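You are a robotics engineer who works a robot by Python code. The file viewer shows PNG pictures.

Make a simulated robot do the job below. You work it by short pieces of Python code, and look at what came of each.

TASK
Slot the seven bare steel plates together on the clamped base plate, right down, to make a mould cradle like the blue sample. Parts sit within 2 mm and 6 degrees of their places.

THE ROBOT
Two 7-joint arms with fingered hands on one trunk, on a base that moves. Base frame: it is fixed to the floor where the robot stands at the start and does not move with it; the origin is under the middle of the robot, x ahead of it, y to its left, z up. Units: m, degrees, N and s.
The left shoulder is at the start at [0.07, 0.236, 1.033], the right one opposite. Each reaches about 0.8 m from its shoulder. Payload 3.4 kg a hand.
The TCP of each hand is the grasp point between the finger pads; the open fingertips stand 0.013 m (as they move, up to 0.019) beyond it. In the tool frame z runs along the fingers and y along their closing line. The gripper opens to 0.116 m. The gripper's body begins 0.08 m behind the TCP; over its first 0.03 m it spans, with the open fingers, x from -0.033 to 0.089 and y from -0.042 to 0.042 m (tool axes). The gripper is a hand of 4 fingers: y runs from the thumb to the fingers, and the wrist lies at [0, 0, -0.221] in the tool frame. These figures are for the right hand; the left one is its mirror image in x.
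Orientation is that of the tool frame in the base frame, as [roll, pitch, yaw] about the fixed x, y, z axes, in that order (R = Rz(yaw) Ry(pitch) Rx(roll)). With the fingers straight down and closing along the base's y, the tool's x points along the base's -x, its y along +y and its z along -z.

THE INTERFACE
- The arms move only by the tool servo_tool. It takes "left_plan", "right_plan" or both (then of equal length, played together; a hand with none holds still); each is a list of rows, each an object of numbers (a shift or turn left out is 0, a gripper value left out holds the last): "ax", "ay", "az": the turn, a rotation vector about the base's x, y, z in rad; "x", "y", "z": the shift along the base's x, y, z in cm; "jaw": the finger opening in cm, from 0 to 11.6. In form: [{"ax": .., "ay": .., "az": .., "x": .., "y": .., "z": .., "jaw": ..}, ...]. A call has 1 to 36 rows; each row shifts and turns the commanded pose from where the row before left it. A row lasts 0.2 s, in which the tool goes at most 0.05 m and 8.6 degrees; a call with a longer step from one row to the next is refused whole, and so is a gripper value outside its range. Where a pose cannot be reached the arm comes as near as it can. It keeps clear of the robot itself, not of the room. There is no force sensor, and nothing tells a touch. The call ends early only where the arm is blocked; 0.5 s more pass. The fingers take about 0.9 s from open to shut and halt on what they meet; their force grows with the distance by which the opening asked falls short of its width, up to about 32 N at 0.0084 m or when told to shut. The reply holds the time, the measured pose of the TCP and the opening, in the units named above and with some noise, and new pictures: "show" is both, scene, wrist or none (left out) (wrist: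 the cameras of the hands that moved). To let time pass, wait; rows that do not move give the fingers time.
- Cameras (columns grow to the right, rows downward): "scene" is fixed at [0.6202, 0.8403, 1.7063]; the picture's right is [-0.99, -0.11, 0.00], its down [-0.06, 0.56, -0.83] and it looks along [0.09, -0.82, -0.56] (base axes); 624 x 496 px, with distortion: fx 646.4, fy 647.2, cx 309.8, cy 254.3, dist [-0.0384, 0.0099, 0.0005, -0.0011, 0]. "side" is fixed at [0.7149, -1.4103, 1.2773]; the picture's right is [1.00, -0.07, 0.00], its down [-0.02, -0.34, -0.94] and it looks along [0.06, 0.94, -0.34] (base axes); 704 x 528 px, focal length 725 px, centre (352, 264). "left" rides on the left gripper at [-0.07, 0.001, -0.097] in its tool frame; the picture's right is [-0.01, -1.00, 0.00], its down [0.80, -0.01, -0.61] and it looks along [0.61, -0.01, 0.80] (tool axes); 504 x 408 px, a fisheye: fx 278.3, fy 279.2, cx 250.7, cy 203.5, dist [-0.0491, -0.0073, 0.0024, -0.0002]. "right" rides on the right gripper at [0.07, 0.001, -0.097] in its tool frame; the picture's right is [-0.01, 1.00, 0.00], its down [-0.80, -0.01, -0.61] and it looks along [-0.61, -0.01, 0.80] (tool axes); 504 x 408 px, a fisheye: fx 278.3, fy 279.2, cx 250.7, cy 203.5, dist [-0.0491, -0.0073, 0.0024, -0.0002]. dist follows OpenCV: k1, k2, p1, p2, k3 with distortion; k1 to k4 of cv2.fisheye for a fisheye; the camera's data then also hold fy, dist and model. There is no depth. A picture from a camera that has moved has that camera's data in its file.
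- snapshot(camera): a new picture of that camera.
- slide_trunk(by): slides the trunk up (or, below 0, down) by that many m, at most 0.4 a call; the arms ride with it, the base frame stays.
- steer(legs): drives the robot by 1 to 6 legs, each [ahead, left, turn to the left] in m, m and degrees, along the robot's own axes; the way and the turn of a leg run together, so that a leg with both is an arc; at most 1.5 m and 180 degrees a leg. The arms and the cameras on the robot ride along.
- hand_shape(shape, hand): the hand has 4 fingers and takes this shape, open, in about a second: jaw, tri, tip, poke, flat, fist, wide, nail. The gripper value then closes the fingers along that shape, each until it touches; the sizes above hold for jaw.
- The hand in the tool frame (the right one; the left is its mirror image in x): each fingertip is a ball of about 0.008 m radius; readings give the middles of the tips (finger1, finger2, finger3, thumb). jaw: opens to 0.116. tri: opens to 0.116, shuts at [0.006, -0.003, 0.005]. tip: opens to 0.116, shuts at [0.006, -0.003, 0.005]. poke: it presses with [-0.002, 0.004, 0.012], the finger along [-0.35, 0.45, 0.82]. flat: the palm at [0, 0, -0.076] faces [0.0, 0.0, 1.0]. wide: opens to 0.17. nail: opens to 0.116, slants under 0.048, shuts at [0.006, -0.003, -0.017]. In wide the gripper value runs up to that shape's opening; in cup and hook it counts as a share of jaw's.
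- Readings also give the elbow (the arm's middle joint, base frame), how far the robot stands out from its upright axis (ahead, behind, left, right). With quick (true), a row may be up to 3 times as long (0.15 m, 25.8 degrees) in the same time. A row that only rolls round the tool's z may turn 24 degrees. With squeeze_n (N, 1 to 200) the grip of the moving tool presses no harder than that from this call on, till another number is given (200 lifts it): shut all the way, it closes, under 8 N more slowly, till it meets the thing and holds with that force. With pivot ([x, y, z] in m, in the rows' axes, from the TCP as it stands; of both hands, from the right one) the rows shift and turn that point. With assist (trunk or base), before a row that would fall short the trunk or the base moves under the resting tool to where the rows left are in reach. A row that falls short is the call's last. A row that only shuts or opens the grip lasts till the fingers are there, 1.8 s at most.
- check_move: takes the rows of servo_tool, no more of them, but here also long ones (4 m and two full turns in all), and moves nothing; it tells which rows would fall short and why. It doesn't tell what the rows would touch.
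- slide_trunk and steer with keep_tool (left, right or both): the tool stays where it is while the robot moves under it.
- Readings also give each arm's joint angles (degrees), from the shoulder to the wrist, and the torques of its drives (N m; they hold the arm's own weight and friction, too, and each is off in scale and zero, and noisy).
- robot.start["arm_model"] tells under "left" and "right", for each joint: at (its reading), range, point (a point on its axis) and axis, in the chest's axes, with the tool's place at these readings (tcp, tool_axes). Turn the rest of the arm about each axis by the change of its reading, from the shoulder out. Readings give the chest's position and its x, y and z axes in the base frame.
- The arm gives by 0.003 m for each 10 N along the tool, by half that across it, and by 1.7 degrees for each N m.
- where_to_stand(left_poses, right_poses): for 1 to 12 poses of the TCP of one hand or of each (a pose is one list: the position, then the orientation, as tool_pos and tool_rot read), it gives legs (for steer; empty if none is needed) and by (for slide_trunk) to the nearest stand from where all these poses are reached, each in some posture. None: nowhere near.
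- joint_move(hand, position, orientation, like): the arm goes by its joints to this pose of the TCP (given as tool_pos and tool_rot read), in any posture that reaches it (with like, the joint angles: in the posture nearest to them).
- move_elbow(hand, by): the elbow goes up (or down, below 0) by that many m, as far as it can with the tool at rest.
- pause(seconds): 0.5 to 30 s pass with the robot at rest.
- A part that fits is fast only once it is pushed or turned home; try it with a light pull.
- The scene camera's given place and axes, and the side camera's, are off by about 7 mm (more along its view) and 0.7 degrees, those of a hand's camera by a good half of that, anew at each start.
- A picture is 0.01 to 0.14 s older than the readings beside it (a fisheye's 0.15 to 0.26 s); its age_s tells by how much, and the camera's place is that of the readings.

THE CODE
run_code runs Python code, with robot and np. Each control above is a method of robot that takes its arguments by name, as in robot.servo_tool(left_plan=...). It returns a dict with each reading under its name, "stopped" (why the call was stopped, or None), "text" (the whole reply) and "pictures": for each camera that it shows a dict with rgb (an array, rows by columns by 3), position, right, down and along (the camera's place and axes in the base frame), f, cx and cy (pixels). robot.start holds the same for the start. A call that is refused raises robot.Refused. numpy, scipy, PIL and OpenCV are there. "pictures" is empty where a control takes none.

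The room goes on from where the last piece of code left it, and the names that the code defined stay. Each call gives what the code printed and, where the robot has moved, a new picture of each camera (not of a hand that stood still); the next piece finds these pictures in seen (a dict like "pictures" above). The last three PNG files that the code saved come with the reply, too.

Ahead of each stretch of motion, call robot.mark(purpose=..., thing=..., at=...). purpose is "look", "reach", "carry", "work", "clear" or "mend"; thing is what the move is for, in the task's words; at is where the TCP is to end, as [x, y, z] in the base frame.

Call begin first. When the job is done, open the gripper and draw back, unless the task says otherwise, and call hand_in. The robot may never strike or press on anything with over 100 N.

Request:
begin()

```text
The code runs in /workdir/runs/start0.
time_s: 0.0
left_tool_pos: [0.5382, 0.1757, 1.1311]
left_tool_rot: [-180.0, -0.1, -179.9]
left_gripper_width: 0.1158
left_shape: jaw
left_fingertips: [[-0.0194, 0.0664, 0.0052], [0.0186, 0.0654, 0.0044], [0.0193, -0.0652, 0.0041], [-0.0185, -0.0661, 0.0048]]
left_joint angles: [132.6, 9.9, -116.7, 33.9, -51.8, 115.1, -67.3]
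left_joint torques: [12.48, 0.19, 2.21, -2.4, -0.06, -0.07, -0.03]
left_elbow: [0.2802, 0.259, 1.208]
right_tool_pos: [0.3555, -0.2068, 1.1694]
right_tool_rot: [179.9, 0.0, -180.0]
right_gripper_width: 0.116
right_shape: jaw
right_fingertips: [[0.0187, 0.0653, 0.0049], [-0.019, 0.0662, 0.0048], [-0.0192, -0.0659, 0.0048], [0.0189, -0.0663, 0.0045]]
right_joint angles: [-9.1, 146.5, 47.8, 87.3, -30.9, 109.5, 128.9]
right_joint torques: [3.99, 1.98, 2.38, -2.89, -0.08, 0.03, -0.05]
right_elbow: [0.1299, -0.3682, 1.2686]
trunk travel left (down, up): [-0.54, 0.4]
robot x, y, heading: [-0.0015, -0.0005, 0.3]
stands out: [0.634, 0.263, 0.33, 0.447]
chest position: [0.0028, -0.0005, 1.0321]
chest axes: [[1.0, 0.0, -0.0025], [0.0, 1.0, 0.0004], [0.0025, -0.0004, 1.0]]
at 0 s; pictures: scene, right, left, side
```

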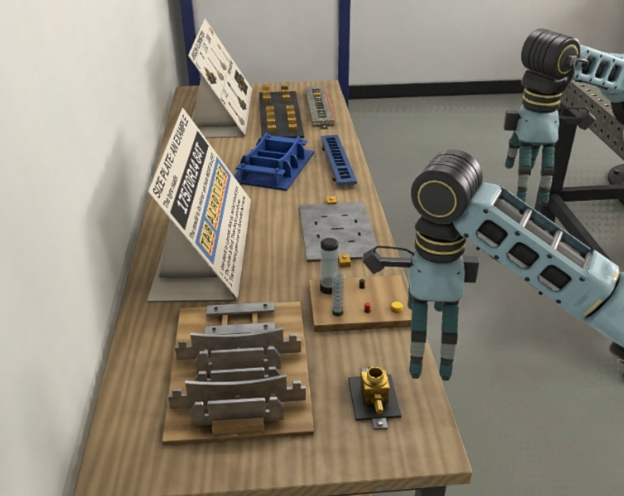

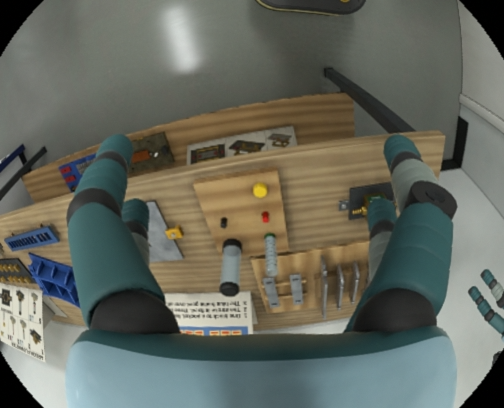

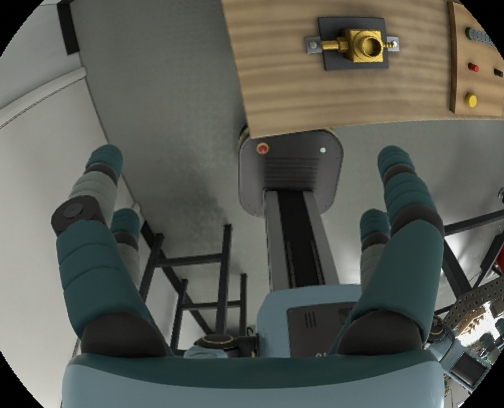

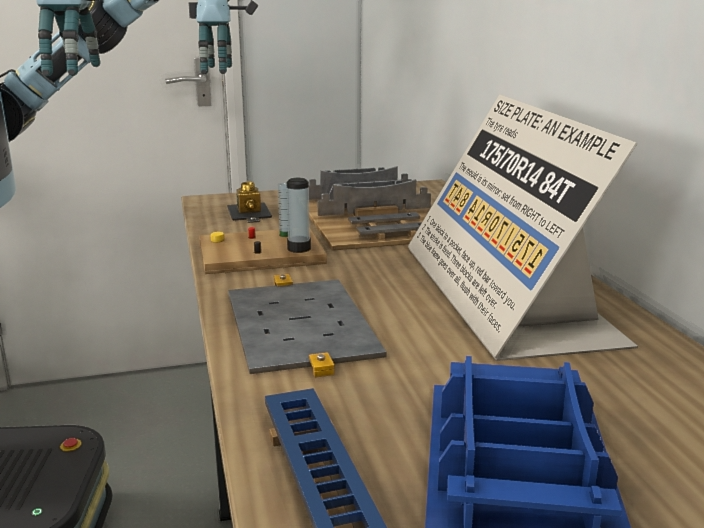

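```python
import cv2, os, json
from PIL import Image
print(robot.start.keys())
P=robot.start['pictures']
for k,v in P.items():
    print(k,{a:(b if a!='rgb' else b.shape) for a,b in v.items()})
print(robot.start['arm_model'])
def crop(img,box,s,name):
    x0,y0,x1,y1=box
    c=cv2.resize(img[y0:y1,x0:x1],None,fx=s,fy=s,interpolation=cv2.INTER_CUBIC)
    Image.fromarray(c).save(name)
crop(P['scene']['rgb'],(150,285,330,455),6,'a.png')
crop(P['side']['rgb'],(400,340,650,528),4,'b.png')
crop(P['scene']['rgb'],(220,120,400,280),6,'c.png')
print(os.listdir('.'))
```

```text
dict_keys(['stopped', 'text', 'time_s', 'left_tool_pos', 'left_tool_rot', 'left_gripper_width', 'left_shape', 'left_fingertips', 'left_joint angles', 'left_joint torques', 'left_elbow', 'right_tool_pos', 'right_tool_rot', 'right_gripper_width', 'right_shape', 'right_fingertips', 'right_joint angles', 'right_joint torques', 'right_elbow', 'trunk travel left (down, up)', 'robot x, y, heading', 'stands out', 'chest position', 'chest axes', 'pictures', 'arm_model'])
scene {'position': array([0.6202, 0.8403, 1.7063]), 'right': array([-0.9937, -0.1121,  0.    ]), 'down': array([-0.0633,  0.5615, -0.8251]), 'along': array([ 0.0925, -0.8199, -0.565 ]), 'f': 646.4, 'cx': 309.8, 'cy': 254.3, 'fy': 647.2, 'dist': array([-0.0384,  0.0099,  0.0005, -0.0011,  0.    ]), 'model': 'radial', 'age_s': 0.027, 'rgb': (496, 624, 3)}
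right {'position': array([ 0.2849, -0.2058,  1.2672]), 'right': array([0.0098, 1.    , 0.0016]), 'down': array([ 0.7953, -0.0088,  0.6063]), 'along': array([ 0.6063, -0.0047, -0.7953]), 'f': 278.3, 'cx': 250.7, 'cy': 203.5, 'fy': 279.2, 'dist': array([-0.0491, -0.0073,  0.0024, -0.0002]), 'model': 'fisheye', 'age_s': 0.232, 'rgb': (408, 504, 3)}
left {'position': array([0.6091, 0.175 , 1.2281]), 'right': array([ 1.03e-02, -1.00e+00, -7.00e-04]), 'down': array([-0.7939, -0.0086,  0.6081]), 'along': array([-0.6081, -0.0057, -0.7939]), 'f': 278.3, 'cx': 250.7, 'cy': 203.5, 'fy': 279.2, 'dist': array([-0.0491, -0.0073,  0.0024, -0.0002]), 'model': 'fisheye', 'age_s': 0.198, 'rgb': (408, 504, 3)}
side {'position': array([ 0.7149, -1.4103,  1.2773]), 'right': array([ 0.9978, -0.0664,  0.    ]), 'down': array([-0.0227, -0.3409, -0.9398]), 'along': array([ 0.0624,  0.9378, -0.3416]), 'f': 725.3, 'cx': 352.0, 'cy': 264.0, 'age_s': 0.023, 'rgb': (528, 704, 3)}
{'left': {'at': [132.58, 9.91, -116.68, 33.94, -51.79, 115.09, -67.34], 'range': [[-66.0, 170.0], [-23.0, 147.0], [-147.0, 147.0], [2.0, 144.0], [-164.0, 164.0], [-115.0, 115.0], [-172.0, 172.0]], 'point': [[0.0674, 0.1696, 0.0002], [0.0674, 0.2365, 0.0002], [0.1268, 0.2506, 0.055], [0.2774, 0.2584, 0.1765], [0.36, 0.2482, 0.2341], [0.532, 0.1763, 0.3226], [0.5323, 0.1763, 0.2676]], 'axis': [[0.0, -1.0, 0.0004], [-0.6784, 0.0003, 0.7347], [-0.7237, -0.1723, -0.6682], [0.5494, 0.4421, -0.709], [-0.8336, 0.3484, -0.4286], [0.385, 0.9229, 0.0014], [-0.0052, 0.0006, 1.0]], 'slides': [False, False, False, False, False, False, False], 'tcp': [0.5331, 0.1762, 0.1012], 'tool_axes': [[-1.0, -0.0003, -0.0052], [-0.0003, 1.0, -0.0006], [0.0052, -0.0006, -1.0]]}, 'right': {'at': [-9.08, 146.54, 47.81, 87.26, -30.85, 109.52, 128.88], 'range':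 [[-66.0, 170.0], [-23.0, 147.0], [-147.0, 147.0], [2.0, 144.0], [-164.0, 164.0], [-115.0, 115.0], [-172.0, 172.0]], 'point': [[0.0674, -0.1688, 0.0003], [0.0674, -0.2357, 0.0003], [0.0781, -0.2809, 0.068], [0.1237, -0.3687, 0.2344], [0.1976, -0.3279, 0.2904], [0.3487, -0.206, 0.3602], [0.349, -0.2059, 0.3052]], 'axis': [[0.0, -1.0, 0.0004], [-0.9878, 0.0001, 0.1554], [0.1297, -0.5511, 0.8243], [-0.6743, 0.5605, 0.4808], [0.7323, 0.5911, 0.3381], [-0.6275, 0.7786, -0.0022], [0.0046, 0.0009, -1.0]], 'slides': [False, False, False, False, False, False, False], 'tcp': [0.3497, -0.2057, 0.1387], 'tool_axes': [[-1.0, 0.0003, -0.0046], [0.0003, 1.0, 0.0009], [0.0046, 0.0009, -1.0]]}}
['now.json', '.link', '.new', 'a.png', '.mark', 'c.png', '.shown', 'printed.txt', 'pics', 'b.png']
at 0 s; pictures: a.png, b.png, c.png
```

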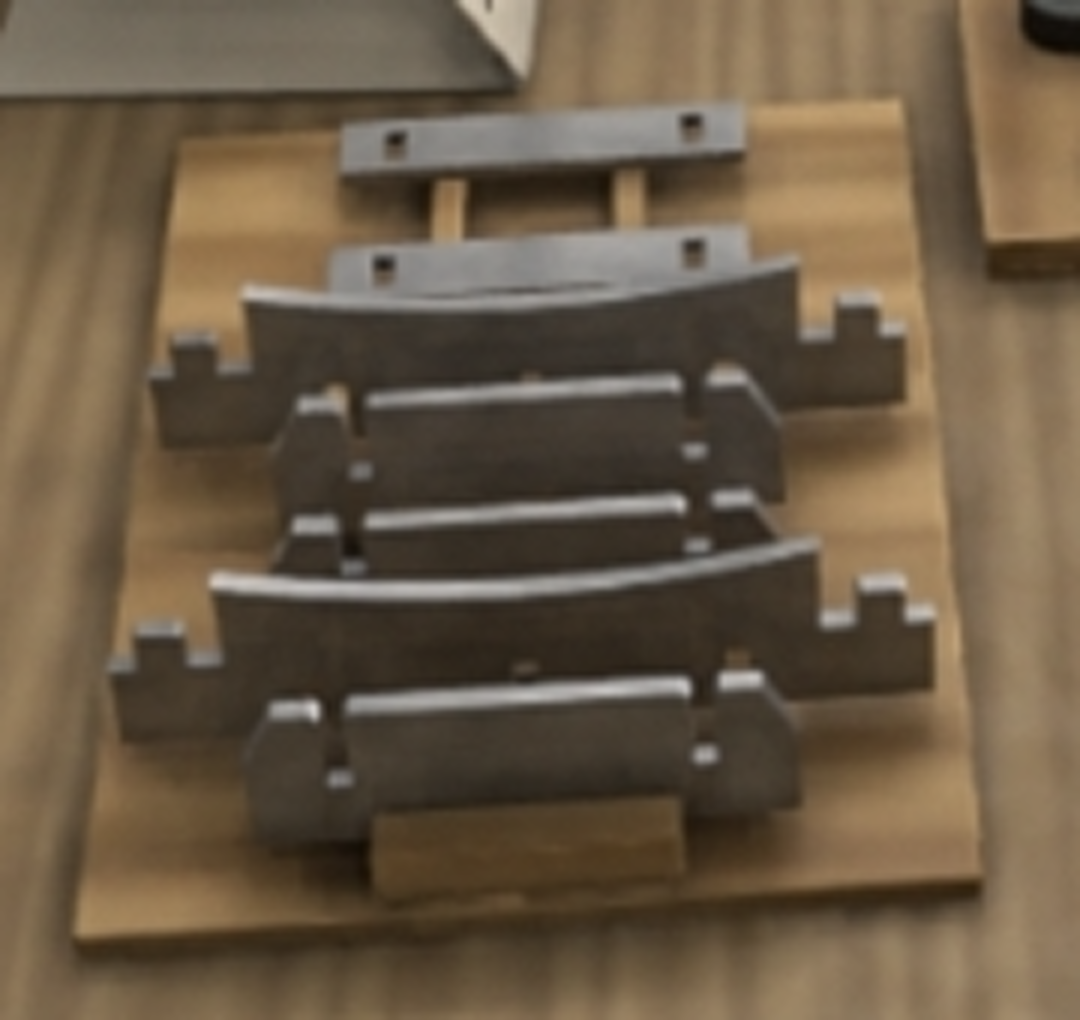

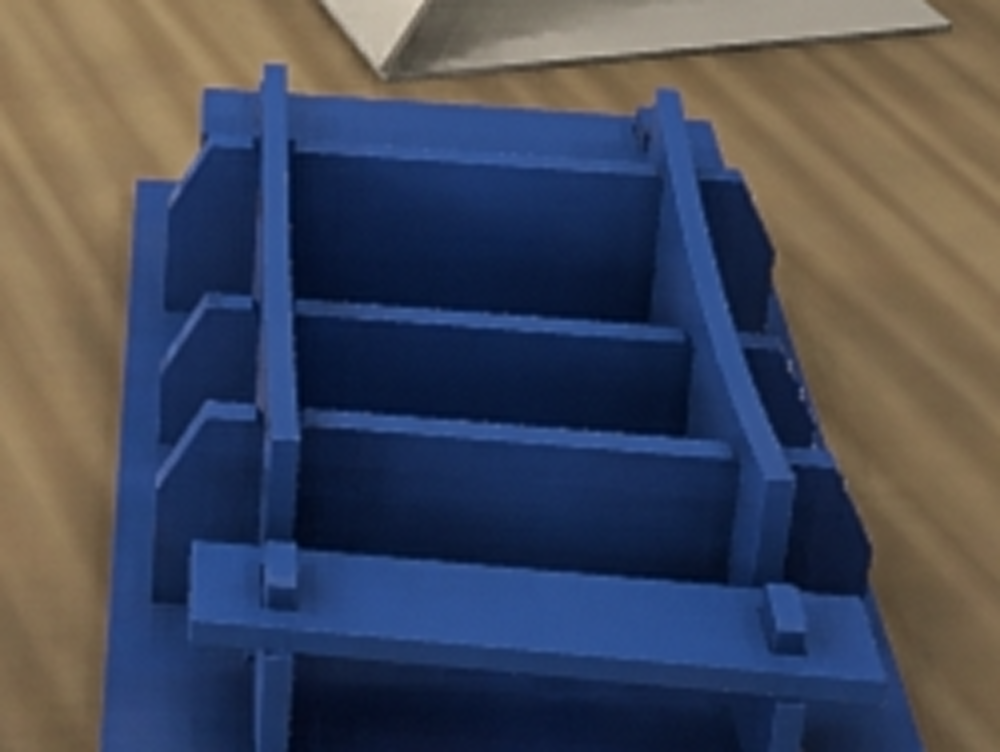

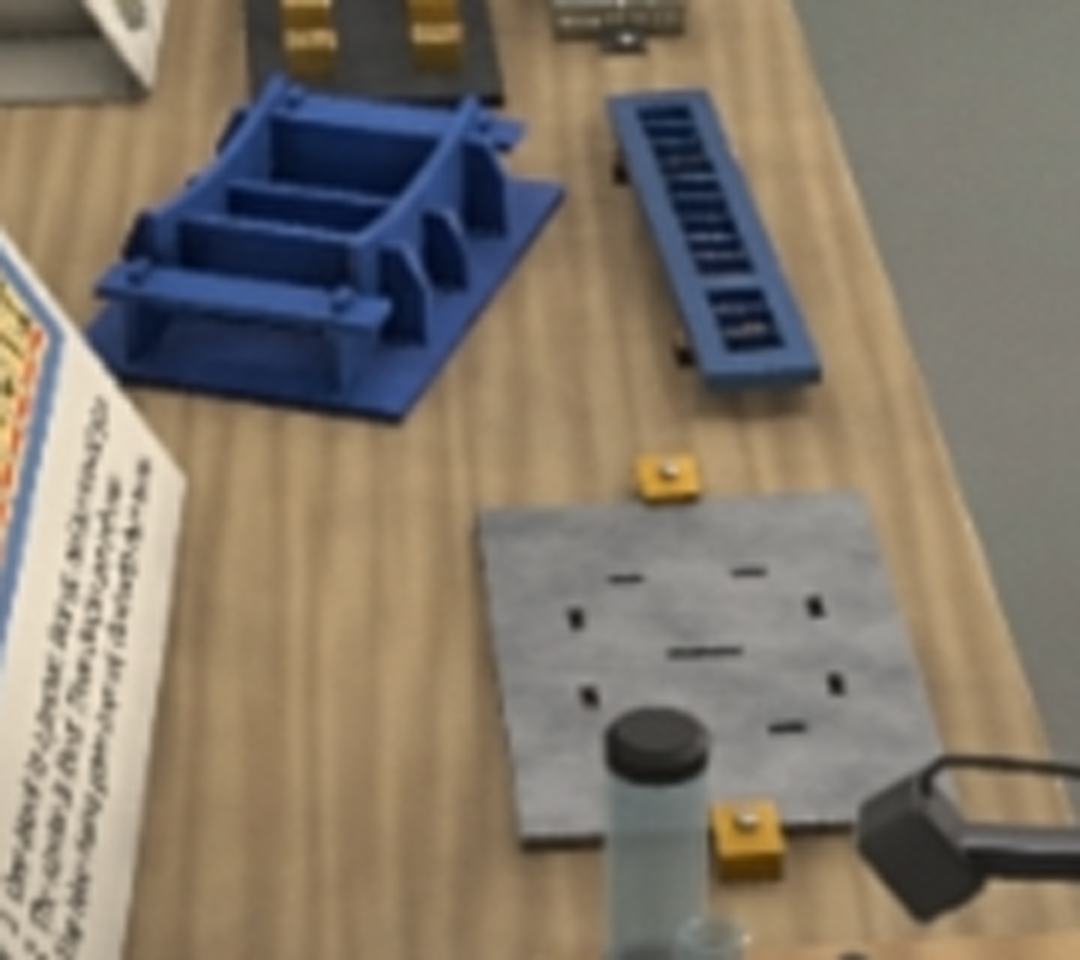

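```python
r=robot.snapshot(camera='side')
print(r.keys(), r['text'])
def snap(cam,n=8):
    acc=None
    for i in range(n):
        r=robot.snapshot(camera=cam)
        p=r['pictures'][cam]
        a=p['rgb'].astype(np.float32)
        acc=a if acc is None else acc+a
    q=dict(p); q['rgb']=np.clip(acc/n+0.5,0,255).astype(np.uint8); q['f32']=acc/n
    return q
S0={c:snap(c) for c in ['scene','side','left','right']}
crop(S0['side']['rgb'],(290,150,450,260),7,'a.png')
crop(S0['side']['rgb'],(215,260,400,385),6,'b.png')
crop(S0['right']['rgb'],(235,230,385,335),7,'c.png')
```

```text
dict_keys(['stopped', 'text', 'taken', 'pictures']) taken
at 0 s; pictures: a.png, b.png, c.png
```

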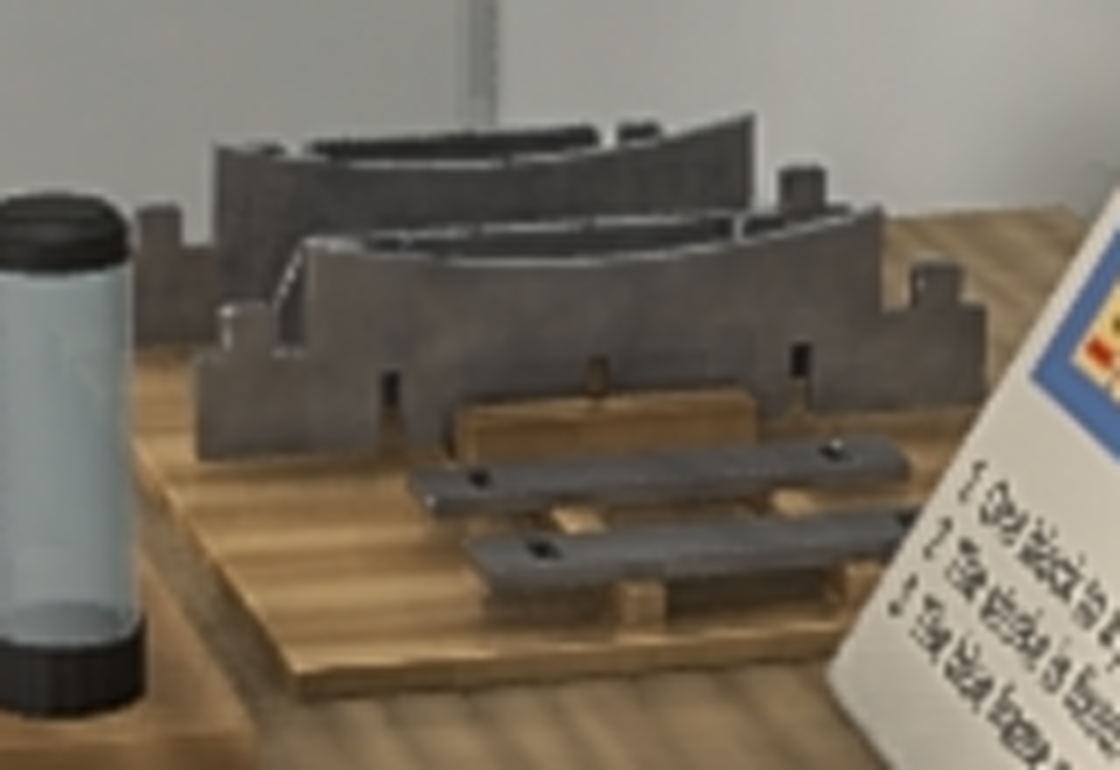

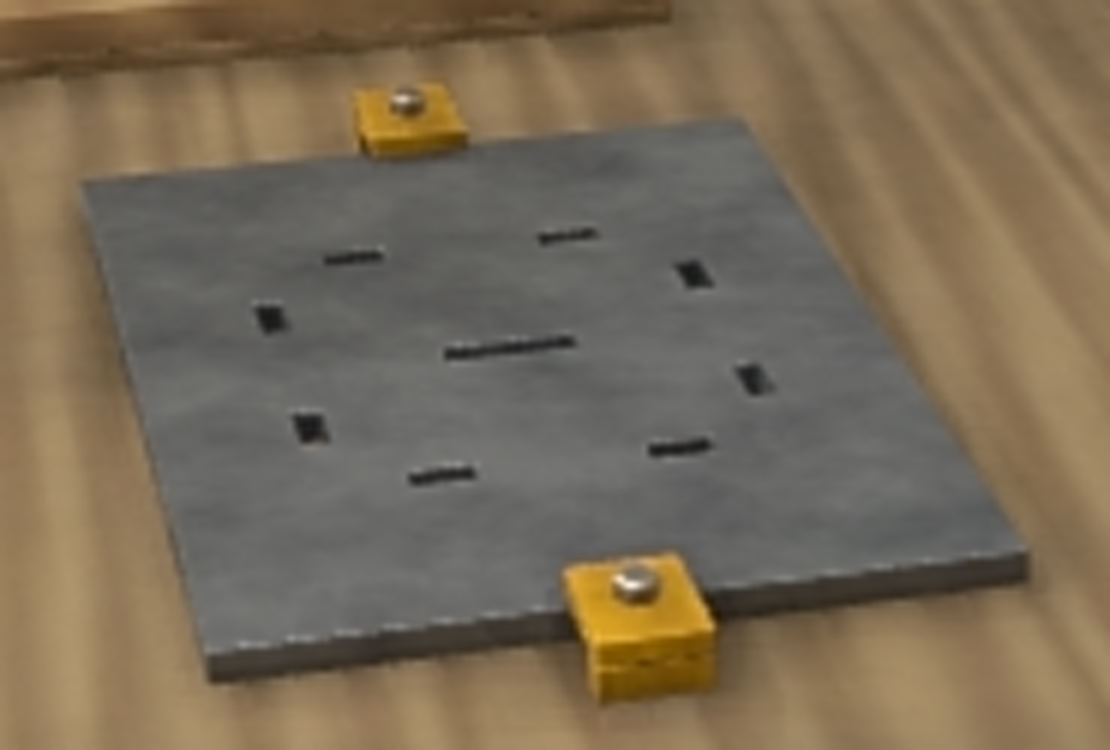

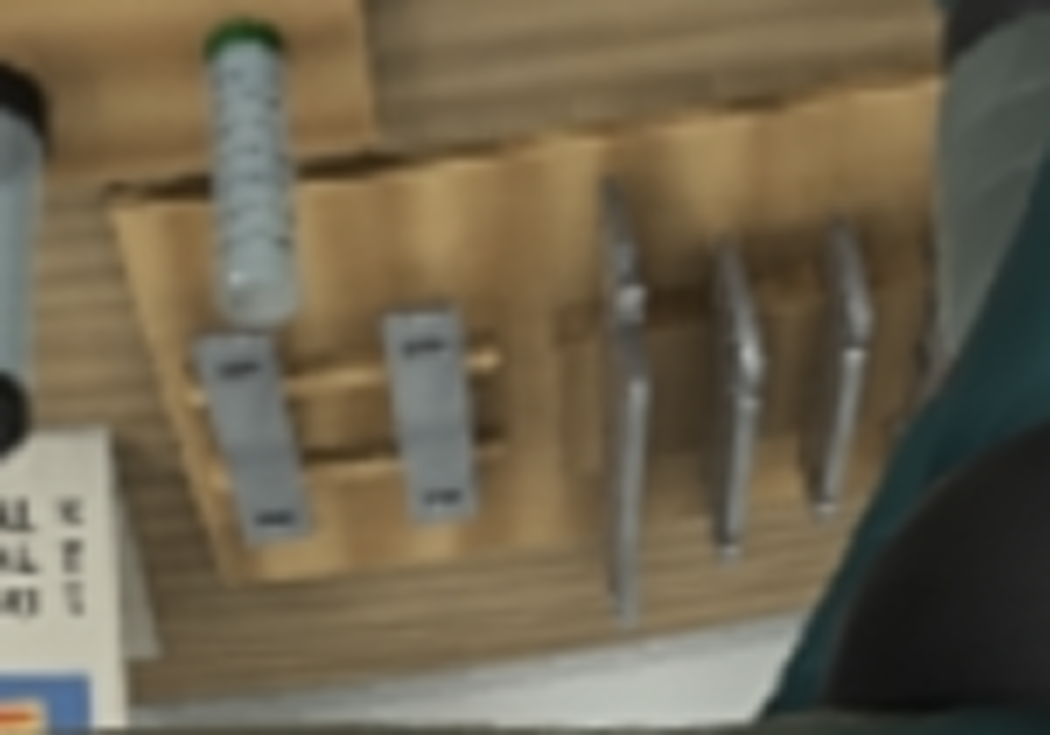

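```python
from scipy.spatial.transform import Rotation as Rot
from scipy.optimize import least_squares
np.set_printoptions(precision=4,suppress=True,linewidth=150)
def camR(p):
    M=np.array([p['right'],p['down'],p['along']],float)
    U,s,Vt=np.linalg.svd(M); return U@Vt
def proj(p,X,R=None,t=None):
    X=np.atleast_2d(np.asarray(X,float))
    R=camR(p) if R is None else R
    t=np.asarray(p['position']) if t is None else t
    c=(X-t)@R.T
    fx=p['f']; fy=p.get('fy',fx); m=p.get('model')
    if m=='fisheye':
        r=np.hypot(c[:,0],c[:,1]); th=np.arctan2(r,c[:,2]); k=p['dist']
        td=th*(1+k[0]*th**2+k[1]*th**4+k[2]*th**6+k[3]*th**8)
        s=td/np.maximum(r,1e-12); x=c[:,0]*s; y=c[:,1]*s
    else:
        x=c[:,0]/c[:,2]; y=c[:,1]/c[:,2]
        if m=='radial':
            k1,k2,p1,p2,k3=p['dist']; r2=x*x+y*y; g=1+k1*r2+k2*r2**2+k3*r2**3
            x,y=x*g+2*p1*x*y+p2*(r2+2*x*x), y*g+p1*(r2+2*y*y)+2*p2*x*y
    return np.c_[fx*x+p['cx'],fy*y+p['cy']]
def ray(p,uv,R=None):
    uv=np.atleast_2d(np.asarray(uv,float)); fx=p['f']; fy=p.get('fy',fx); m=p.get('model')
    x=(uv[:,0]-p['cx'])/fx; y=(uv[:,1]-p['cy'])/fy
    if m=='fisheye':
        td=np.hypot(x,y); th=td.copy(); k=p['dist']
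        for i in range(20):
            f=th*(1+k[0]*th**2+k[1]*th**4+k[2]*th**6+k[3]*th**8)-td
            d=1+3*k[0]*th**2+5*k[1]*th**4+7*k[2]*th**6+9*k[3]*th**8
            th-=f/d
        s=np.sin(th)/np.maximum(td,1e-12); c=np.c_[x*s,y*s,np.cos(th)]
    else:
        if m=='radial':
            K=np.array([[fx,0,p['cx']],[0,fy,p['cy']],[0,0,1]])
            n=cv2.undistortPoints(uv.reshape(-1,1,2),K,np.array(p['dist'])).reshape(-1,2); x,y=n[:,0],n[:,1]
        c=np.c_[x,y,np.ones_like(x)]; c/=np.linalg.norm(c,axis=1)[:,None]
    R=camR(p) if R is None else R
    return c@R
def onz(p,uv,z):
    d=ray(p,uv); t=np.asarray(p['position']); return t+d*((z-t[2])/d[:,2])[:,None]
def tri(obs):
    A=np.zeros((3,3)); b=np.zeros(3)
    for p,uv in obs:
        d=ray(p,uv)[0]; M=np.eye(3)-np.outer(d,d); A+=M; b+=M@np.asarray(p['position'])
    X=np.linalg.solve(A,b)
    return X,[ (proj(p,X)[0]-np.array(uv)).round(1) for p,uv in obs]
def un(box,s,uv): # crop px -> image px
    return np.array([box[0]+(uv[0]+0.5)/s-0.5, box[1]+(uv[1]+0.5)/s-0.5])
sc,sd=S0['scene'],S0['side']
bs=(220,120); bd=(215,260)
pairs={'c--':((863,492),(207,655)),'c+-':((478,512),(1028,550)),'c++':((521,838),(742,119)),
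'mid':((705,653),(510,348)),'r-a':((748,572),(442,476)),'r-b':((625,579),(680,447)),'r+a':((787,727),(353,258)),
's--':((815,606),(311,428)),'s-+':((836,684),(271,319)),'s+-':((576,619),(754,379)),'s++':((589,696),(693,274))}
for k,(a,b) in pairs.items():
    print(k,*tri([(sc,un(bs,6,a)),(sd,un(bd,6,b))]))
bs=(150,285); bd=(290,150)
pairs={'ch1 -x top':((797,260),(305,243)),'ch1 +x top':((245,290),(880,207)),'ch2 -x top':((817,541),(216,146)),'ch2 +x top':((212,578),(752,116)),
'board':((900,100),(298,675)),'tie1 h':((692,126),(541,549)),'tie2 h':((693,252),(478,480)),'tie2 h2':((384,268),(833,451)),'ch1 bot':((905,402),(198,459))}
for k,(a,b) in pairs.items():
    print(k,*tri([(sc,un(bs,6,a)),(sd,un(bd,7,b))]))
```

```text
c-- [ 0.6448 -0.6368  0.8661] [array([ 0.4, -0. ]), array([0.8, 0. ])]
c+- [ 0.8107 -0.6014  0.8657] [array([-0.2, -0. ]), array([-0.3,  0.1])]
c++ [ 0.7632 -0.3557  0.868 ] [array([-0.2, -0. ]), array([-0.2,  0. ])]
mid [ 0.7037 -0.4954  0.8674] [array([0.1, 0. ]), array([ 0.1, -0. ])]
r-a [ 0.69   -0.5613  0.8673] [array([0.4, 0. ]), array([ 0.7, -0. ])]
r-b [ 0.7412 -0.55    0.8672] [array([0.2, 0. ]), array([ 0.4, -0.1])]
r+a [ 0.6667 -0.4427  0.8685] [array([0.3, 0. ]), array([ 0.5, -0. ])]
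s-- [ 0.6607 -0.5364  0.8678] [array([0.3, 0. ]), array([ 0.5, -0. ])]
s-+ [ 0.6489 -0.477   0.8681] [array([ 0.3, -0. ]), array([ 0.6, -0. ])]
s+- [ 0.7586 -0.5159  0.8673] [array([0.1, 0. ]), array([ 0.1, -0. ])]
s++ [ 0.7472 -0.4569  0.8681] [array([0.1, 0. ]), array([ 0.1, -0. ])]
ch1 -x top [ 0.769  -0.0324  0.941 ] [array([-0.5, -0.1]), array([-0.4,  0.1])]
ch1 +x top [ 0.9325 -0.0025  0.9405] [array([-1.6, -0.7]), array([-1.4,  0.6])]
ch2 -x top [0.7467 0.0844 0.9425] [array([-0.9, -0.2]), array([-0.7,  0.1])]
ch2 +x top [0.9102 0.115  0.9416] [array([-1.8, -0.7]), array([-1.4,  0.6])]
board [ 0.7596 -0.1995  0.8706] [array([-0.4, -0.1]), array([-0.5,  0.1])]
tie1 h [ 0.8243 -0.1555  0.8888] [array([-0.6, -0.2]), array([-0.6,  0.2])]
tie2 h [ 0.8129 -0.0919  0.889 ] [array([-0.5, -0.1]), array([-0.5,  0.1])]
tie2 h2 [ 0.911  -0.0735  0.8894] [array([-1.1, -0.4]), array([-1.1,  0.4])]
ch1 bot [ 0.7379 -0.0386  0.8811] [array([-0.6, -0.1]), array([-0.6,  0.1])]
at 0 s; pictures: none, as the robot has not moved
```

```python
zt=0.862
print('table corners scene',onz(sc,[(472,482),(338,82),(178,87),(75,495),(420,330)],zt))
print('table corners side',onz(sd,[(182,196),(232,527),(440,180)],zt))
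rt,lf=S0['right'],S0['left']
print('table corner left cam',onz(lf,[(250,138),(222,0),(500,118)],zt))
print('table right cam',onz(rt,[(444,131),(200,165),(0,215)],zt))
print('base outline (z=.25,.3)',onz(lf,[(240,140),(343,150),(290,127),(238,200),(340,200)],0.28))
print('estop',tri([(lf,(263,148)),(sd,(71,443))]), tri([(lf,(323,150)),(sd,(37,511))]))
print('cyl top',tri([(sc,(329,243)),(sd,(297,181))]))
print('tube top',tri([(sc,(338,275)),(sd,(283,185))]))
print('sign top near',tri([(sc,(183,107)),(sd,(635,143))]),'far',tri([(sc,(148,191)),(sd,(500,97))]))
print('sign bottom near',tri([(sc,(251,198)),(sd,(496,360))]),'far',tri([(sc,(237,298)),(sd,(409,245))]))
print('leg foot right cam',onz(rt,[(328,72)],0.0))
print('shelf',[ (z,onz(rt,[(352,95),(24,178)],z)) for z in (0.15,0.25,0.35)])
crop(S0['side']['rgb'],(0,300,300,528),3,'a.png')
crop(S0['right']['rgb'],(0,0,504,300),2,'b.png')
crop(S0['left']['rgb'],(150,0,504,300),3,'c.png')
```

```text
table corners scene [[ 0.4417  0.2008  0.862 ]
 [ 0.7815 -1.5477  0.862 ]
 [ 1.3715 -1.4282  0.862 ]
 [ 1.0378  0.2916  0.862 ]
 [ 0.5121 -0.1463  0.862 ]]
table corners side [[ 0.4375  0.2038  0.862 ]
 [ 0.6474 -0.9081  0.862 ]
 [ 1.0469  0.3188  0.862 ]]
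table corner left cam [[ 0.4463  0.1746  0.862 ]
 [ 0.6457  0.2113  0.862 ]
 [ 0.5453 -0.3162  0.862 ]]
table right cam [[ 0.4261  0.1588  0.862 ]
 [ 0.5115 -0.2929  0.862 ]
 [ 0.6283 -0.9506  0.862 ]]
base outline (z=.25,.3) [[ 0.179   0.211   0.28  ]
 [ 0.1513 -0.1925  0.28  ]
 [ 0.2358  0.0281  0.28  ]
 [-0.099   0.2224  0.28  ]
 [-0.0934 -0.2267  0.28  ]]
estop (array([0.1417, 0.124 , 0.2755]), [array([0. , 0.6]), array([1. , 0.3])]) (array([ 0.1388, -0.1134,  0.2678]), [array([0. , 0.4]), array([0.7, 0.2])])
cyl top (array([ 0.7024, -0.2332,  0.9967]), [array([0.2, 0. ]), array([ 0.2, -0. ])])
tube top (array([ 0.6776, -0.1606,  0.9726]), [array([0.5, 0. ]), array([ 0.6, -0. ])])
sign top near (array([ 1.0929, -0.6031,  1.1214]), [array([-0.6, -0.8]), array([-1.6,  1.6])]) far (array([ 1.0438, -0.1857,  1.1222]), [array([-1.3, -1.2]), array([-1.5,  1.3])])
sign bottom near (array([ 0.9432, -0.6286,  0.8628]), [array([-0.2, -0.1]), array([-0.5,  0.2])]) far (array([ 0.8937, -0.1995,  0.8685]), [array([-1.5, -0.5]), array([-1.7,  0.6])])
leg foot right cam [[0.4934 0.1513 0.    ]]
shelf [(0.15, array([[ 0.561 ,  0.2256,  0.15  ],
       [ 0.9156, -1.6635,  0.15  ]])), (0.25, array([[ 0.5363,  0.187 ,  0.25  ],
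       [ 0.8592, -1.533 ,  0.25  ]])), (0.35, array([[ 0.5115,  0.1484,  0.35  ],
       [ 0.8027, -1.4025,  0.35  ]]))]
at 0 s; pictures: a.png, b.png, c.png
```

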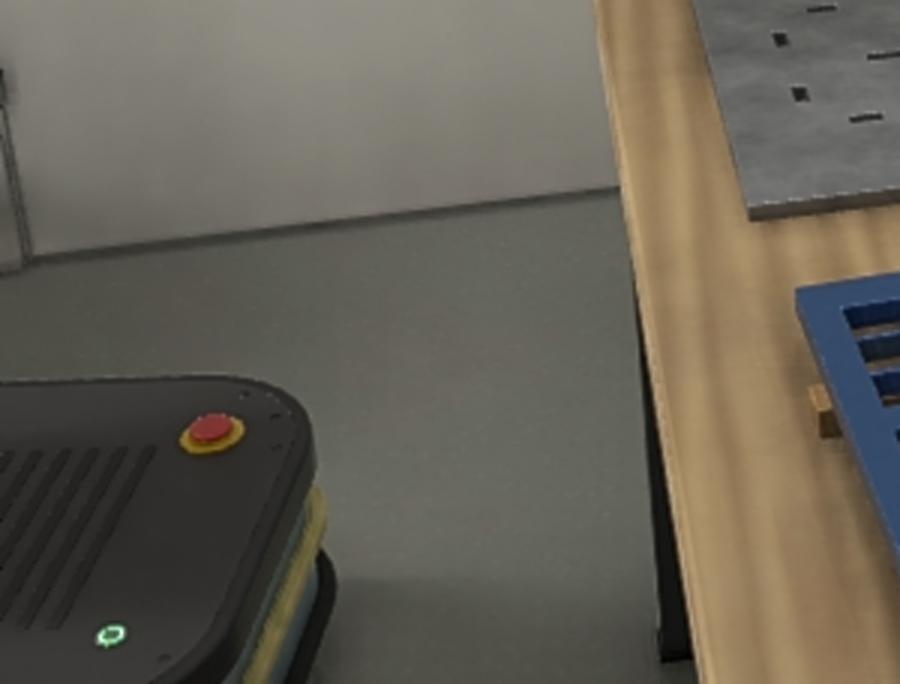

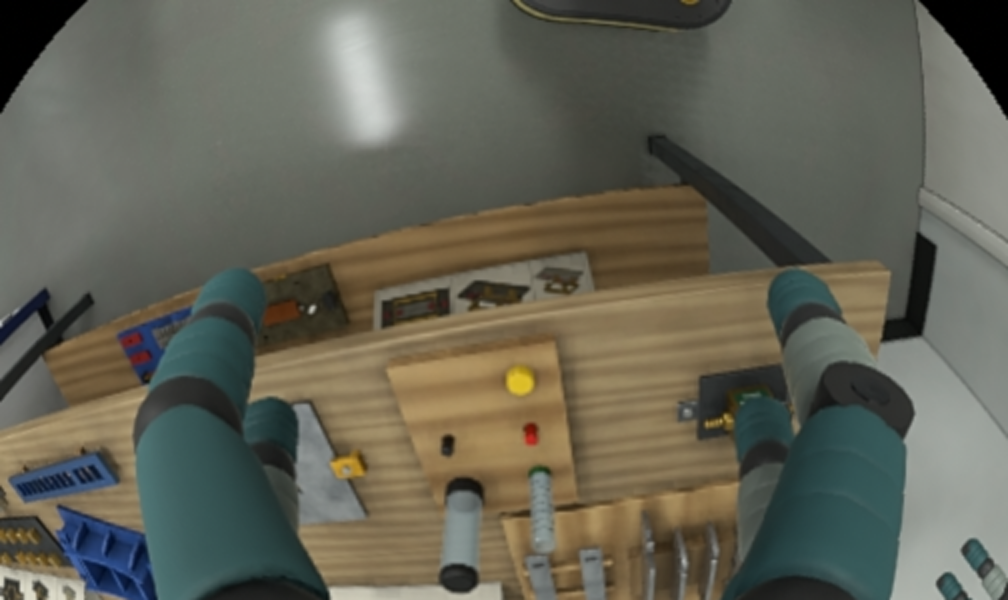

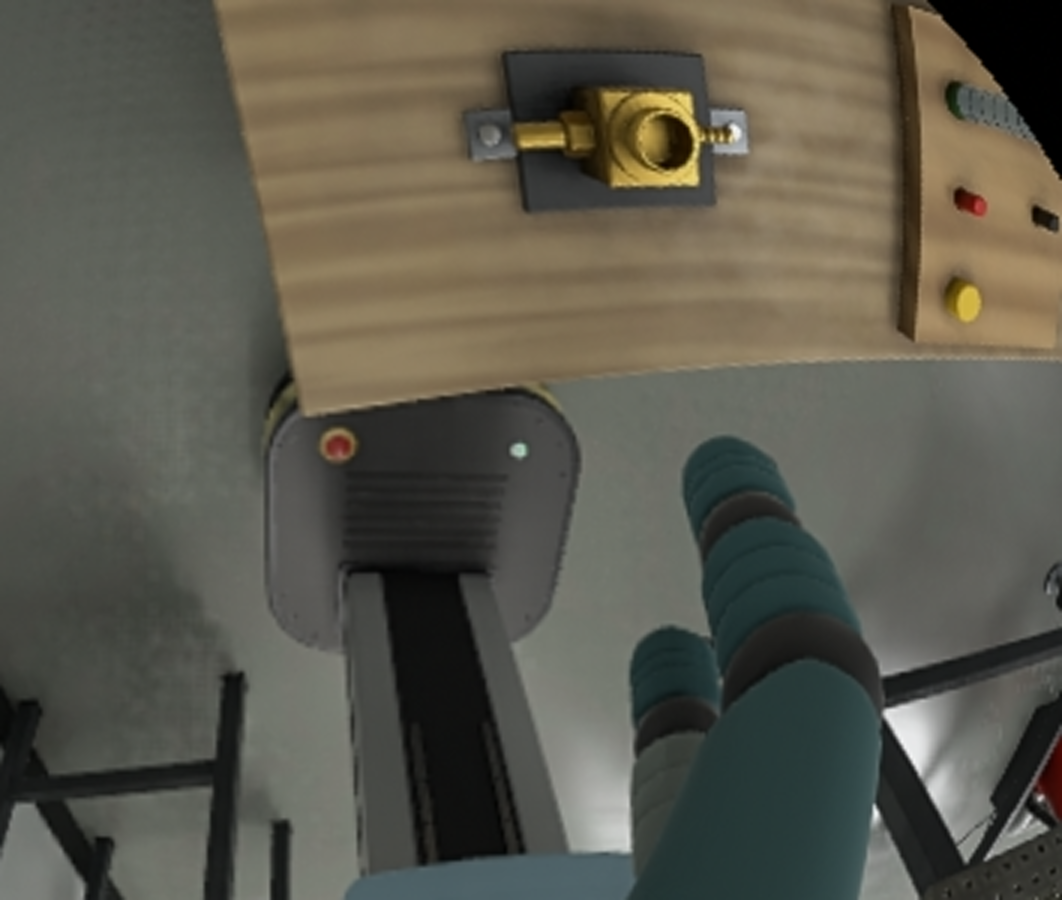

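```python
AM=robot.start['arm_model']
def fk(hand,q,full=False):
    m=AM[hand]; R=np.eye(3); t=np.zeros(3); pts=[]; axs=[]
    for i in range(7):
        a=np.array(m['axis'][i],float); a/=np.linalg.norm(a); p=np.array(m['point'][i])
        pts.append(R@p+t); axs.append(R@a)
        Ri=Rot.from_rotvec(a*np.radians(q[i]-m['at'][i])).as_matrix()
        t=t+R@(p-Ri@p); R=R@Ri
    T=np.array(m['tool_axes']).T
    if full: return R@np.array(m['tcp'])+t,R@T,np.array(pts),np.array(axs)
    return R@np.array(m['tcp'])+t,R@T
def Rz(d): return Rot.from_euler('z',d,degrees=True).as_matrix()
def Rdown(yaw): return Rz(yaw)@np.diag([-1.,1,-1])
def ik(hand,p,R,q0,w=0.002):
    rg=np.array(AM[hand]['range']); q0=np.clip(q0,rg[:,0]+.5,rg[:,1]-.5)
    def f(q):
        a,B=fk(hand,q)
        return np.r_[(a-p)*1000,Rot.from_matrix(B@R.T).as_rotvec()*200,w*(q-q0)]
    s=least_squares(f,q0,bounds=(rg[:,0],rg[:,1]))
    return s.x,np.linalg.norm(s.fun[:6])
TA=11.0
def tw(u,v,z): return Rz(TA)@np.array([u,v,z])
def wt(X): return np.asarray(X)@Rz(TA)
def test(hand,cu,cv,hd,cz,targets):
    c=tw(cu,cv,cz); Rb=Rz(TA+hd); q=np.array(AM[hand]['at'])
    for n,(u,v,z,yaw) in targets:
        q,e=ik(hand,Rb.T@(tw(u,v,z)-c),Rb.T@Rdown(TA+yaw),q)
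        pts=fk(hand,q,True)[2]
        print(n,q.round(0),round(e,1),'elbow',wt(Rb@pts[3]+c).round(2))
T=[('base hi',(.596,-.62,1.08,0)),('rib3 hi',(.83,-.02,1.03,0)),('rib3',(.83,-.02,.92,0)),('via',(.70,-.35,1.09,0)),('base+',(.596,-.56,.91,0)),('base-',(.596,-.68,.91,0)),
('cheek',(.83,-.06,.92,0)),('ch place',(.546,-.62,.92,-90)),('ch place2',(.646,-.62,.92,-90)),('tie',(.83,-.31,.885,0)),('tie place',(.596,-.72,.90,0)),('tie place',(.596,-.52,.90,0))]
for cfg in [(.17,-.38,-45,1.15),(.17,-.42,-35,1.2)]:
    print(cfg); test('left',*cfg,T)
print('far wall',onz(sd,[(0,388),(205,363)],0))
print('weld table feet scene',onz(sc,[(555,195),(590,240),(624,190)],0), onz(sc,[(565,95),(624,150)],0.85))
print('rack behind, left cam',onz(lf,[(228,226),(243,276),(160,236),(345,235),(390,235)],0))
print(robot.where_to_stand(left_poses=[list(tw(u,v,z))+[180,0,180+TA+y] for n,(u,v,z,y) in T]))
crop(S0['scene']['rgb'],(340,0,624,300),3,'a.png')
crop(S0['left']['rgb'],(330,120,504,408),4,'b.png')
```

```text
(0.17, -0.38, -45, 1.15)
base hi [ 141.   25. -131.   92.  -45.   79.    0.] 0.0 elbow [ 0.58 -0.32  1.34]
rib3 hi [ 118.  105.  -86.   66. -111.  115.  -89.] 0.0 elbow [ 0.55 -0.04  1.13]
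rib3 [ 119.  112. -105.   70. -104.   98.  -86.] 0.0 elbow [ 0.53 -0.03  1.11]
via [ 137.   86. -108.  114.  -75.  115.  -15.] 0.0 elbow [ 0.6  -0.09  1.18]
base+ [ 106.   48. -112.  113.  -84.   77.   17.] 0.0 elbow [ 0.66 -0.27  1.2 ]
base- [ 100.   24. -107.   83.  -79.   78.   12.] 0.0 elbow [ 0.63 -0.38  1.19]
cheek [ 95. 110. -94.  77. -92.  90. -78.] 0.0 elbow [ 0.53 -0.03  1.14]
ch place [ 91.  36. -93. 106. -90.  88. -65.] 0.0 elbow [ 0.65 -0.33  1.15]
ch place2 [ 91.  39. -93.  91. -89.  88. -83.] 0.0 elbow [ 0.65 -0.32  1.15]
tie [ 88.  86. -95.  90. -90.  83. -41.] 0.0 elbow [ 0.61 -0.1   1.15]
tie place [ 89.  16. -94.  70. -90.  86.   8.] 0.0 elbow [ 0.61 -0.42  1.14]
tie place [ 90.  59. -95. 121. -93.  85.  17.] 0.0 elbow [ 0.66 -0.22  1.15]
(0.17, -0.42, -35, 1.2)
base hi [ 134.   19. -128.   93.  -47.   72.   -2.] 0.0 elbow [ 0.56 -0.33  1.37]
rib3 hi [ 133.   93. -118.   58. -100.  101.  -90.] 0.0 elbow [ 0.53 -0.05  1.2 ]
rib3 [ 124.   94. -133.   58.  -87.   81.  -90.] 0.0 elbow [ 0.53 -0.05  1.19]
via [ 139.   79. -123.  113.  -76.  101.  -22.] 0.0 elbow [ 0.56 -0.09  1.25]
base+ [ 105.   37. -119.  109.  -85.   67.   13.] 0.0 elbow [ 0.63 -0.28  1.25]
base- [  98.   13. -113.   79.  -78.   71.    7.] 0.0 elbow [ 0.6  -0.39  1.23]
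cheek [  99.   93. -109.   66.  -86.   80.  -82.] 0.0 elbow [ 0.53 -0.05  1.19]
ch place [  93.   26. -103.  103.  -90.   78.  -69.] 0.0 elbow [ 0.63 -0.33  1.21]
ch place2 [  92.   29. -103.   87.  -88.   78.  -88.] 0.0 elbow [ 0.63 -0.32  1.2 ]
tie [  89.   70. -106.   80.  -87.   74.  -46.] 0.0 elbow [ 0.6  -0.13  1.19]
tie place [  88.    6. -102.   65.  -86.   78.    4.] 0.0 elbow [ 0.59 -0.42  1.18]
tie place [  93.   48. -108.  116.  -95.   75.   13.] 0.0 elbow [ 0.63 -0.23  1.2 ]
far wall [[-0.3677  0.9081  0.    ]
 [ 0.3264  1.0488  0.    ]]
weld table feet scene [[-0.3616 -2.3518  0.    ]
 [-0.4428 -1.9114  0.    ]
 [-0.7581 -2.4562  0.    ]] [[-0.0647 -1.5482  0.85  ]
 [-0.1472 -1.0823  0.85  ]]
rack behind, left cam [[-0.5013  0.2997  0.    ]
 [-0.9852  0.2147 -0.    ]
 [-0.6004  0.747   0.    ]
 [-0.5793 -0.4429  0.    ]
 [-0.5927 -0.793   0.    ]]
{'stopped': None, 'text': 'legs: [[0.3, -0.225, 0.0], [0.0, 0.0, -60.0]]\nby: 0.0', 'legs': [[0.3, -0.225, 0.0], [0.0, 0.0, -60.0]], 'by': 0.0, 'pictures': {}}
at 0 s; pictures: scene, side, a.png, b.png
```

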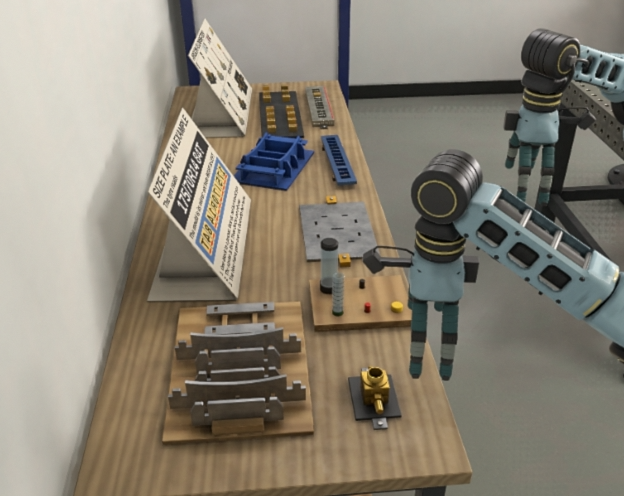

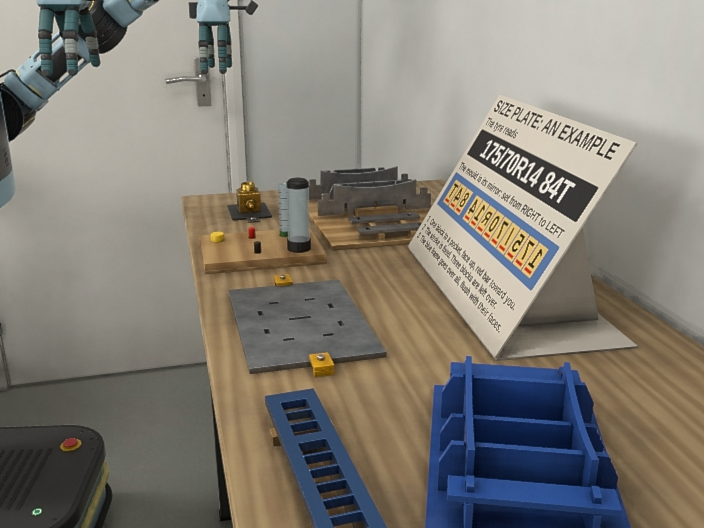

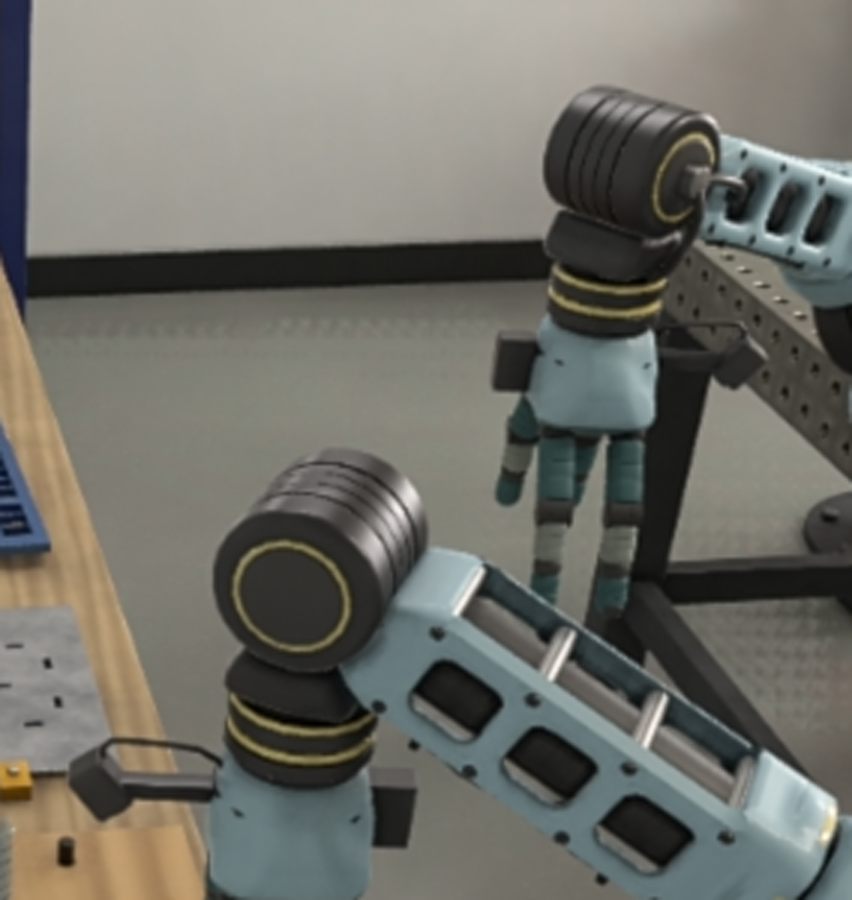

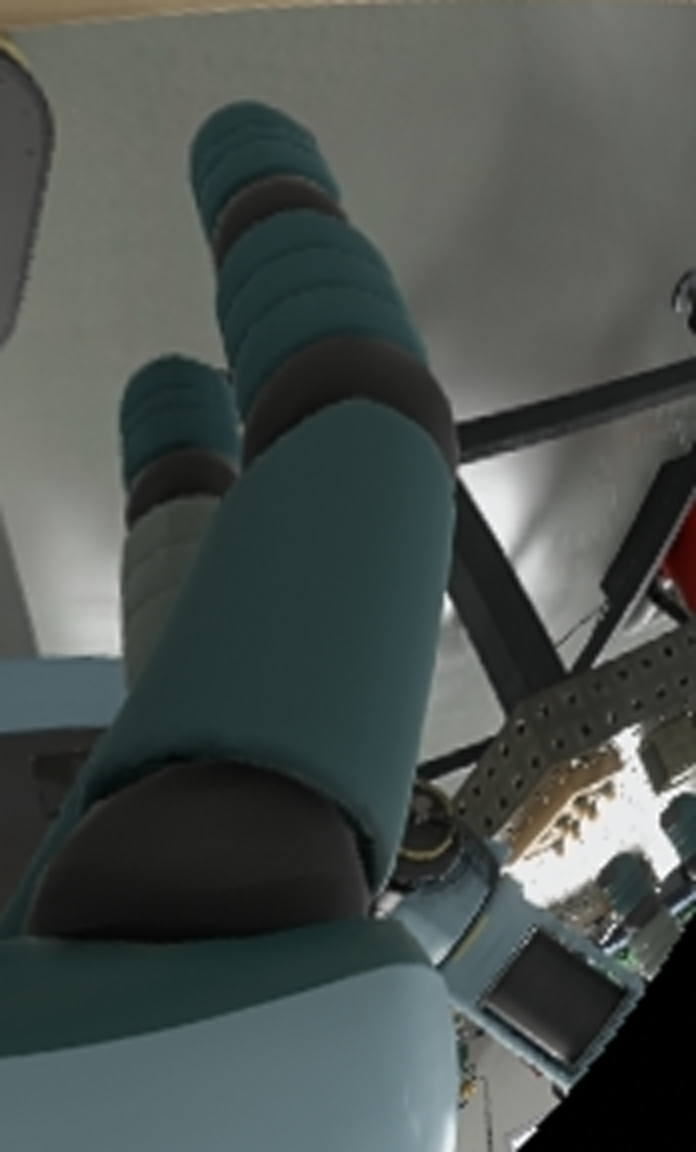

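```python
def onplane(p,uv,P0,n):
    d=ray(p,uv); t=np.asarray(p['position']); return t+d*(((P0-t)@n)/(d@n))[:,None]
bs=(150,285); bd=(290,150)
# rib C (farthest +y) seen in both
print(tri([(sc,un(bs,6,(347,704))),(sd,un(bd,7,(597,128)))]))
print(tri([(sc,un(bs,6,(689,686))),(sd,un(bd,7,(310,146)))]))
print(tri([(sc,un(bs,6,(367,402))),(sd,un(bd,7,(733,218)))]))
print(tri([(sc,un(bs,6,(681,382))),(sd,un(bd,7,(412,238)))]))
nv=Rz(10.4)@[0,1,0]
def show(p,box,s,pts,v):
    X=onplane(p,[un(box,s,a) for a in pts],nv*v,nv)@Rz(10.4); print((X*1000).round(1))
c1=np.array([0.769,-0.0324,0.941])@nv; c2=np.array([0.7467,0.0844,0.9425])@nv; print(c1,c2)
print('cheek2'); show(sc,bs,6,[(817,548),(822,627),(862,625),(862,590),(905,587),(905,620),(934,618),(934,688),(520,600),(212,590),(222,665),(185,667),(185,635),(137,637),(137,670),(110,672),(120,742)],c2+.003)
for nm,pts,v in [('A',[(367,408),(681,388),(708,386),(745,384),(780,432),(782,500),(695,456),(360,477),(300,413),(340,411)],c1+.003+.0397),
                 ('B',[(365,530),(684,508),(715,506),(755,504),(697,551),(353,574),(295,532),(338,530)],c1+.003+.0794),
                 ('C',[(347,712),(689,692),(720,689),(762,687),(800,735),(800,805),(705,761),(340,785),(273,718),(318,716),(247,768),(255,842)],c2+.003+.0397)]:
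    print(nm); show(sc,bs,6,pts,v)
crop(S0['scene']['rgb'],(165,335,315,440),8,'a.png')
crop(S0['side']['rgb'],(420,345,640,528),5,'b.png')
```

```text
(array([0.8657, 0.1469, 0.9318]), [array([-1.9, -0.6]), array([-1.3,  0.5])])
(array([0.7758, 0.1306, 0.9315]), [array([-1.5, -0.3]), array([-1.1,  0.2])])
(array([0.8916, 0.0286, 0.9297]), [array([-3.1, -1.2]), array([-2.7,  1. ])])
(array([0.7992, 0.0123, 0.9305]), [array([-1.8, -0.5]), array([-1.6,  0.4])])
-0.17068693835203433 -0.051780213621943384
cheek2
[[748.4 -48.8 942.4]
 [747.6 -48.8 911.7]
 [736.5 -48.8 911.7]
 [736.3 -48.8 925.4]
 [724.4 -48.8 925.7]
 [724.5 -48.8 912.8]
 [716.4 -48.8 913. ]
 [716.5 -48.8 885. ]
 [830.3 -48.8 928.1]
 [913.3 -48.8 937.6]
 [913.8 -48.8 908.5]
 [923.9 -48.8 908.4]
 [922.5 -48.8 920.9]
 [935.6 -48.8 921. ]
 [937.2 -48.8 908.2]
 [944.6 -48.8 907.9]
 [945.3 -48.8 879.9]]
A
[[ 876.5 -128.   928.6]
 [ 785.2 -128.   930.7]
 [ 777.4 -128.   931. ]
 [ 766.6 -128.   931.1]
 [ 756.9 -128.   911.4]
 [ 757.  -128.   883.8]
 [ 782.2 -128.   903.4]
 [ 880.9 -128.   901.4]
 [ 895.9 -128.   927.9]
 [ 884.4 -128.   927.9]]
B
[[875.7 -88.3 918.7]
 [785.2 -88.3 921.3]
 [776.4 -88.3 921.5]
 [765.  -88.3 921.5]
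 [782.1 -88.3 904. ]
 [880.6 -88.3 901.5]
 [895.4 -88.3 919.2]
 [883.3 -88.3 919.2]]
C
[[875.   -9.1 930. ]
 [784.3  -9.1 931.1]
 [776.   -9.1 931.6]
 [764.8  -9.1 931.5]
 [755.1  -9.1 912.2]
 [755.8  -9.1 884.5]
 [781.   -9.1 904. ]
 [879.5  -9.1 901.9]
 [894.7  -9.1 929.1]
 [882.8  -9.1 929. ]
 [903.5  -9.1 910.4]
 [904.4  -9.1 881. ]]
at 0 s; pictures: a.png, b.png
```

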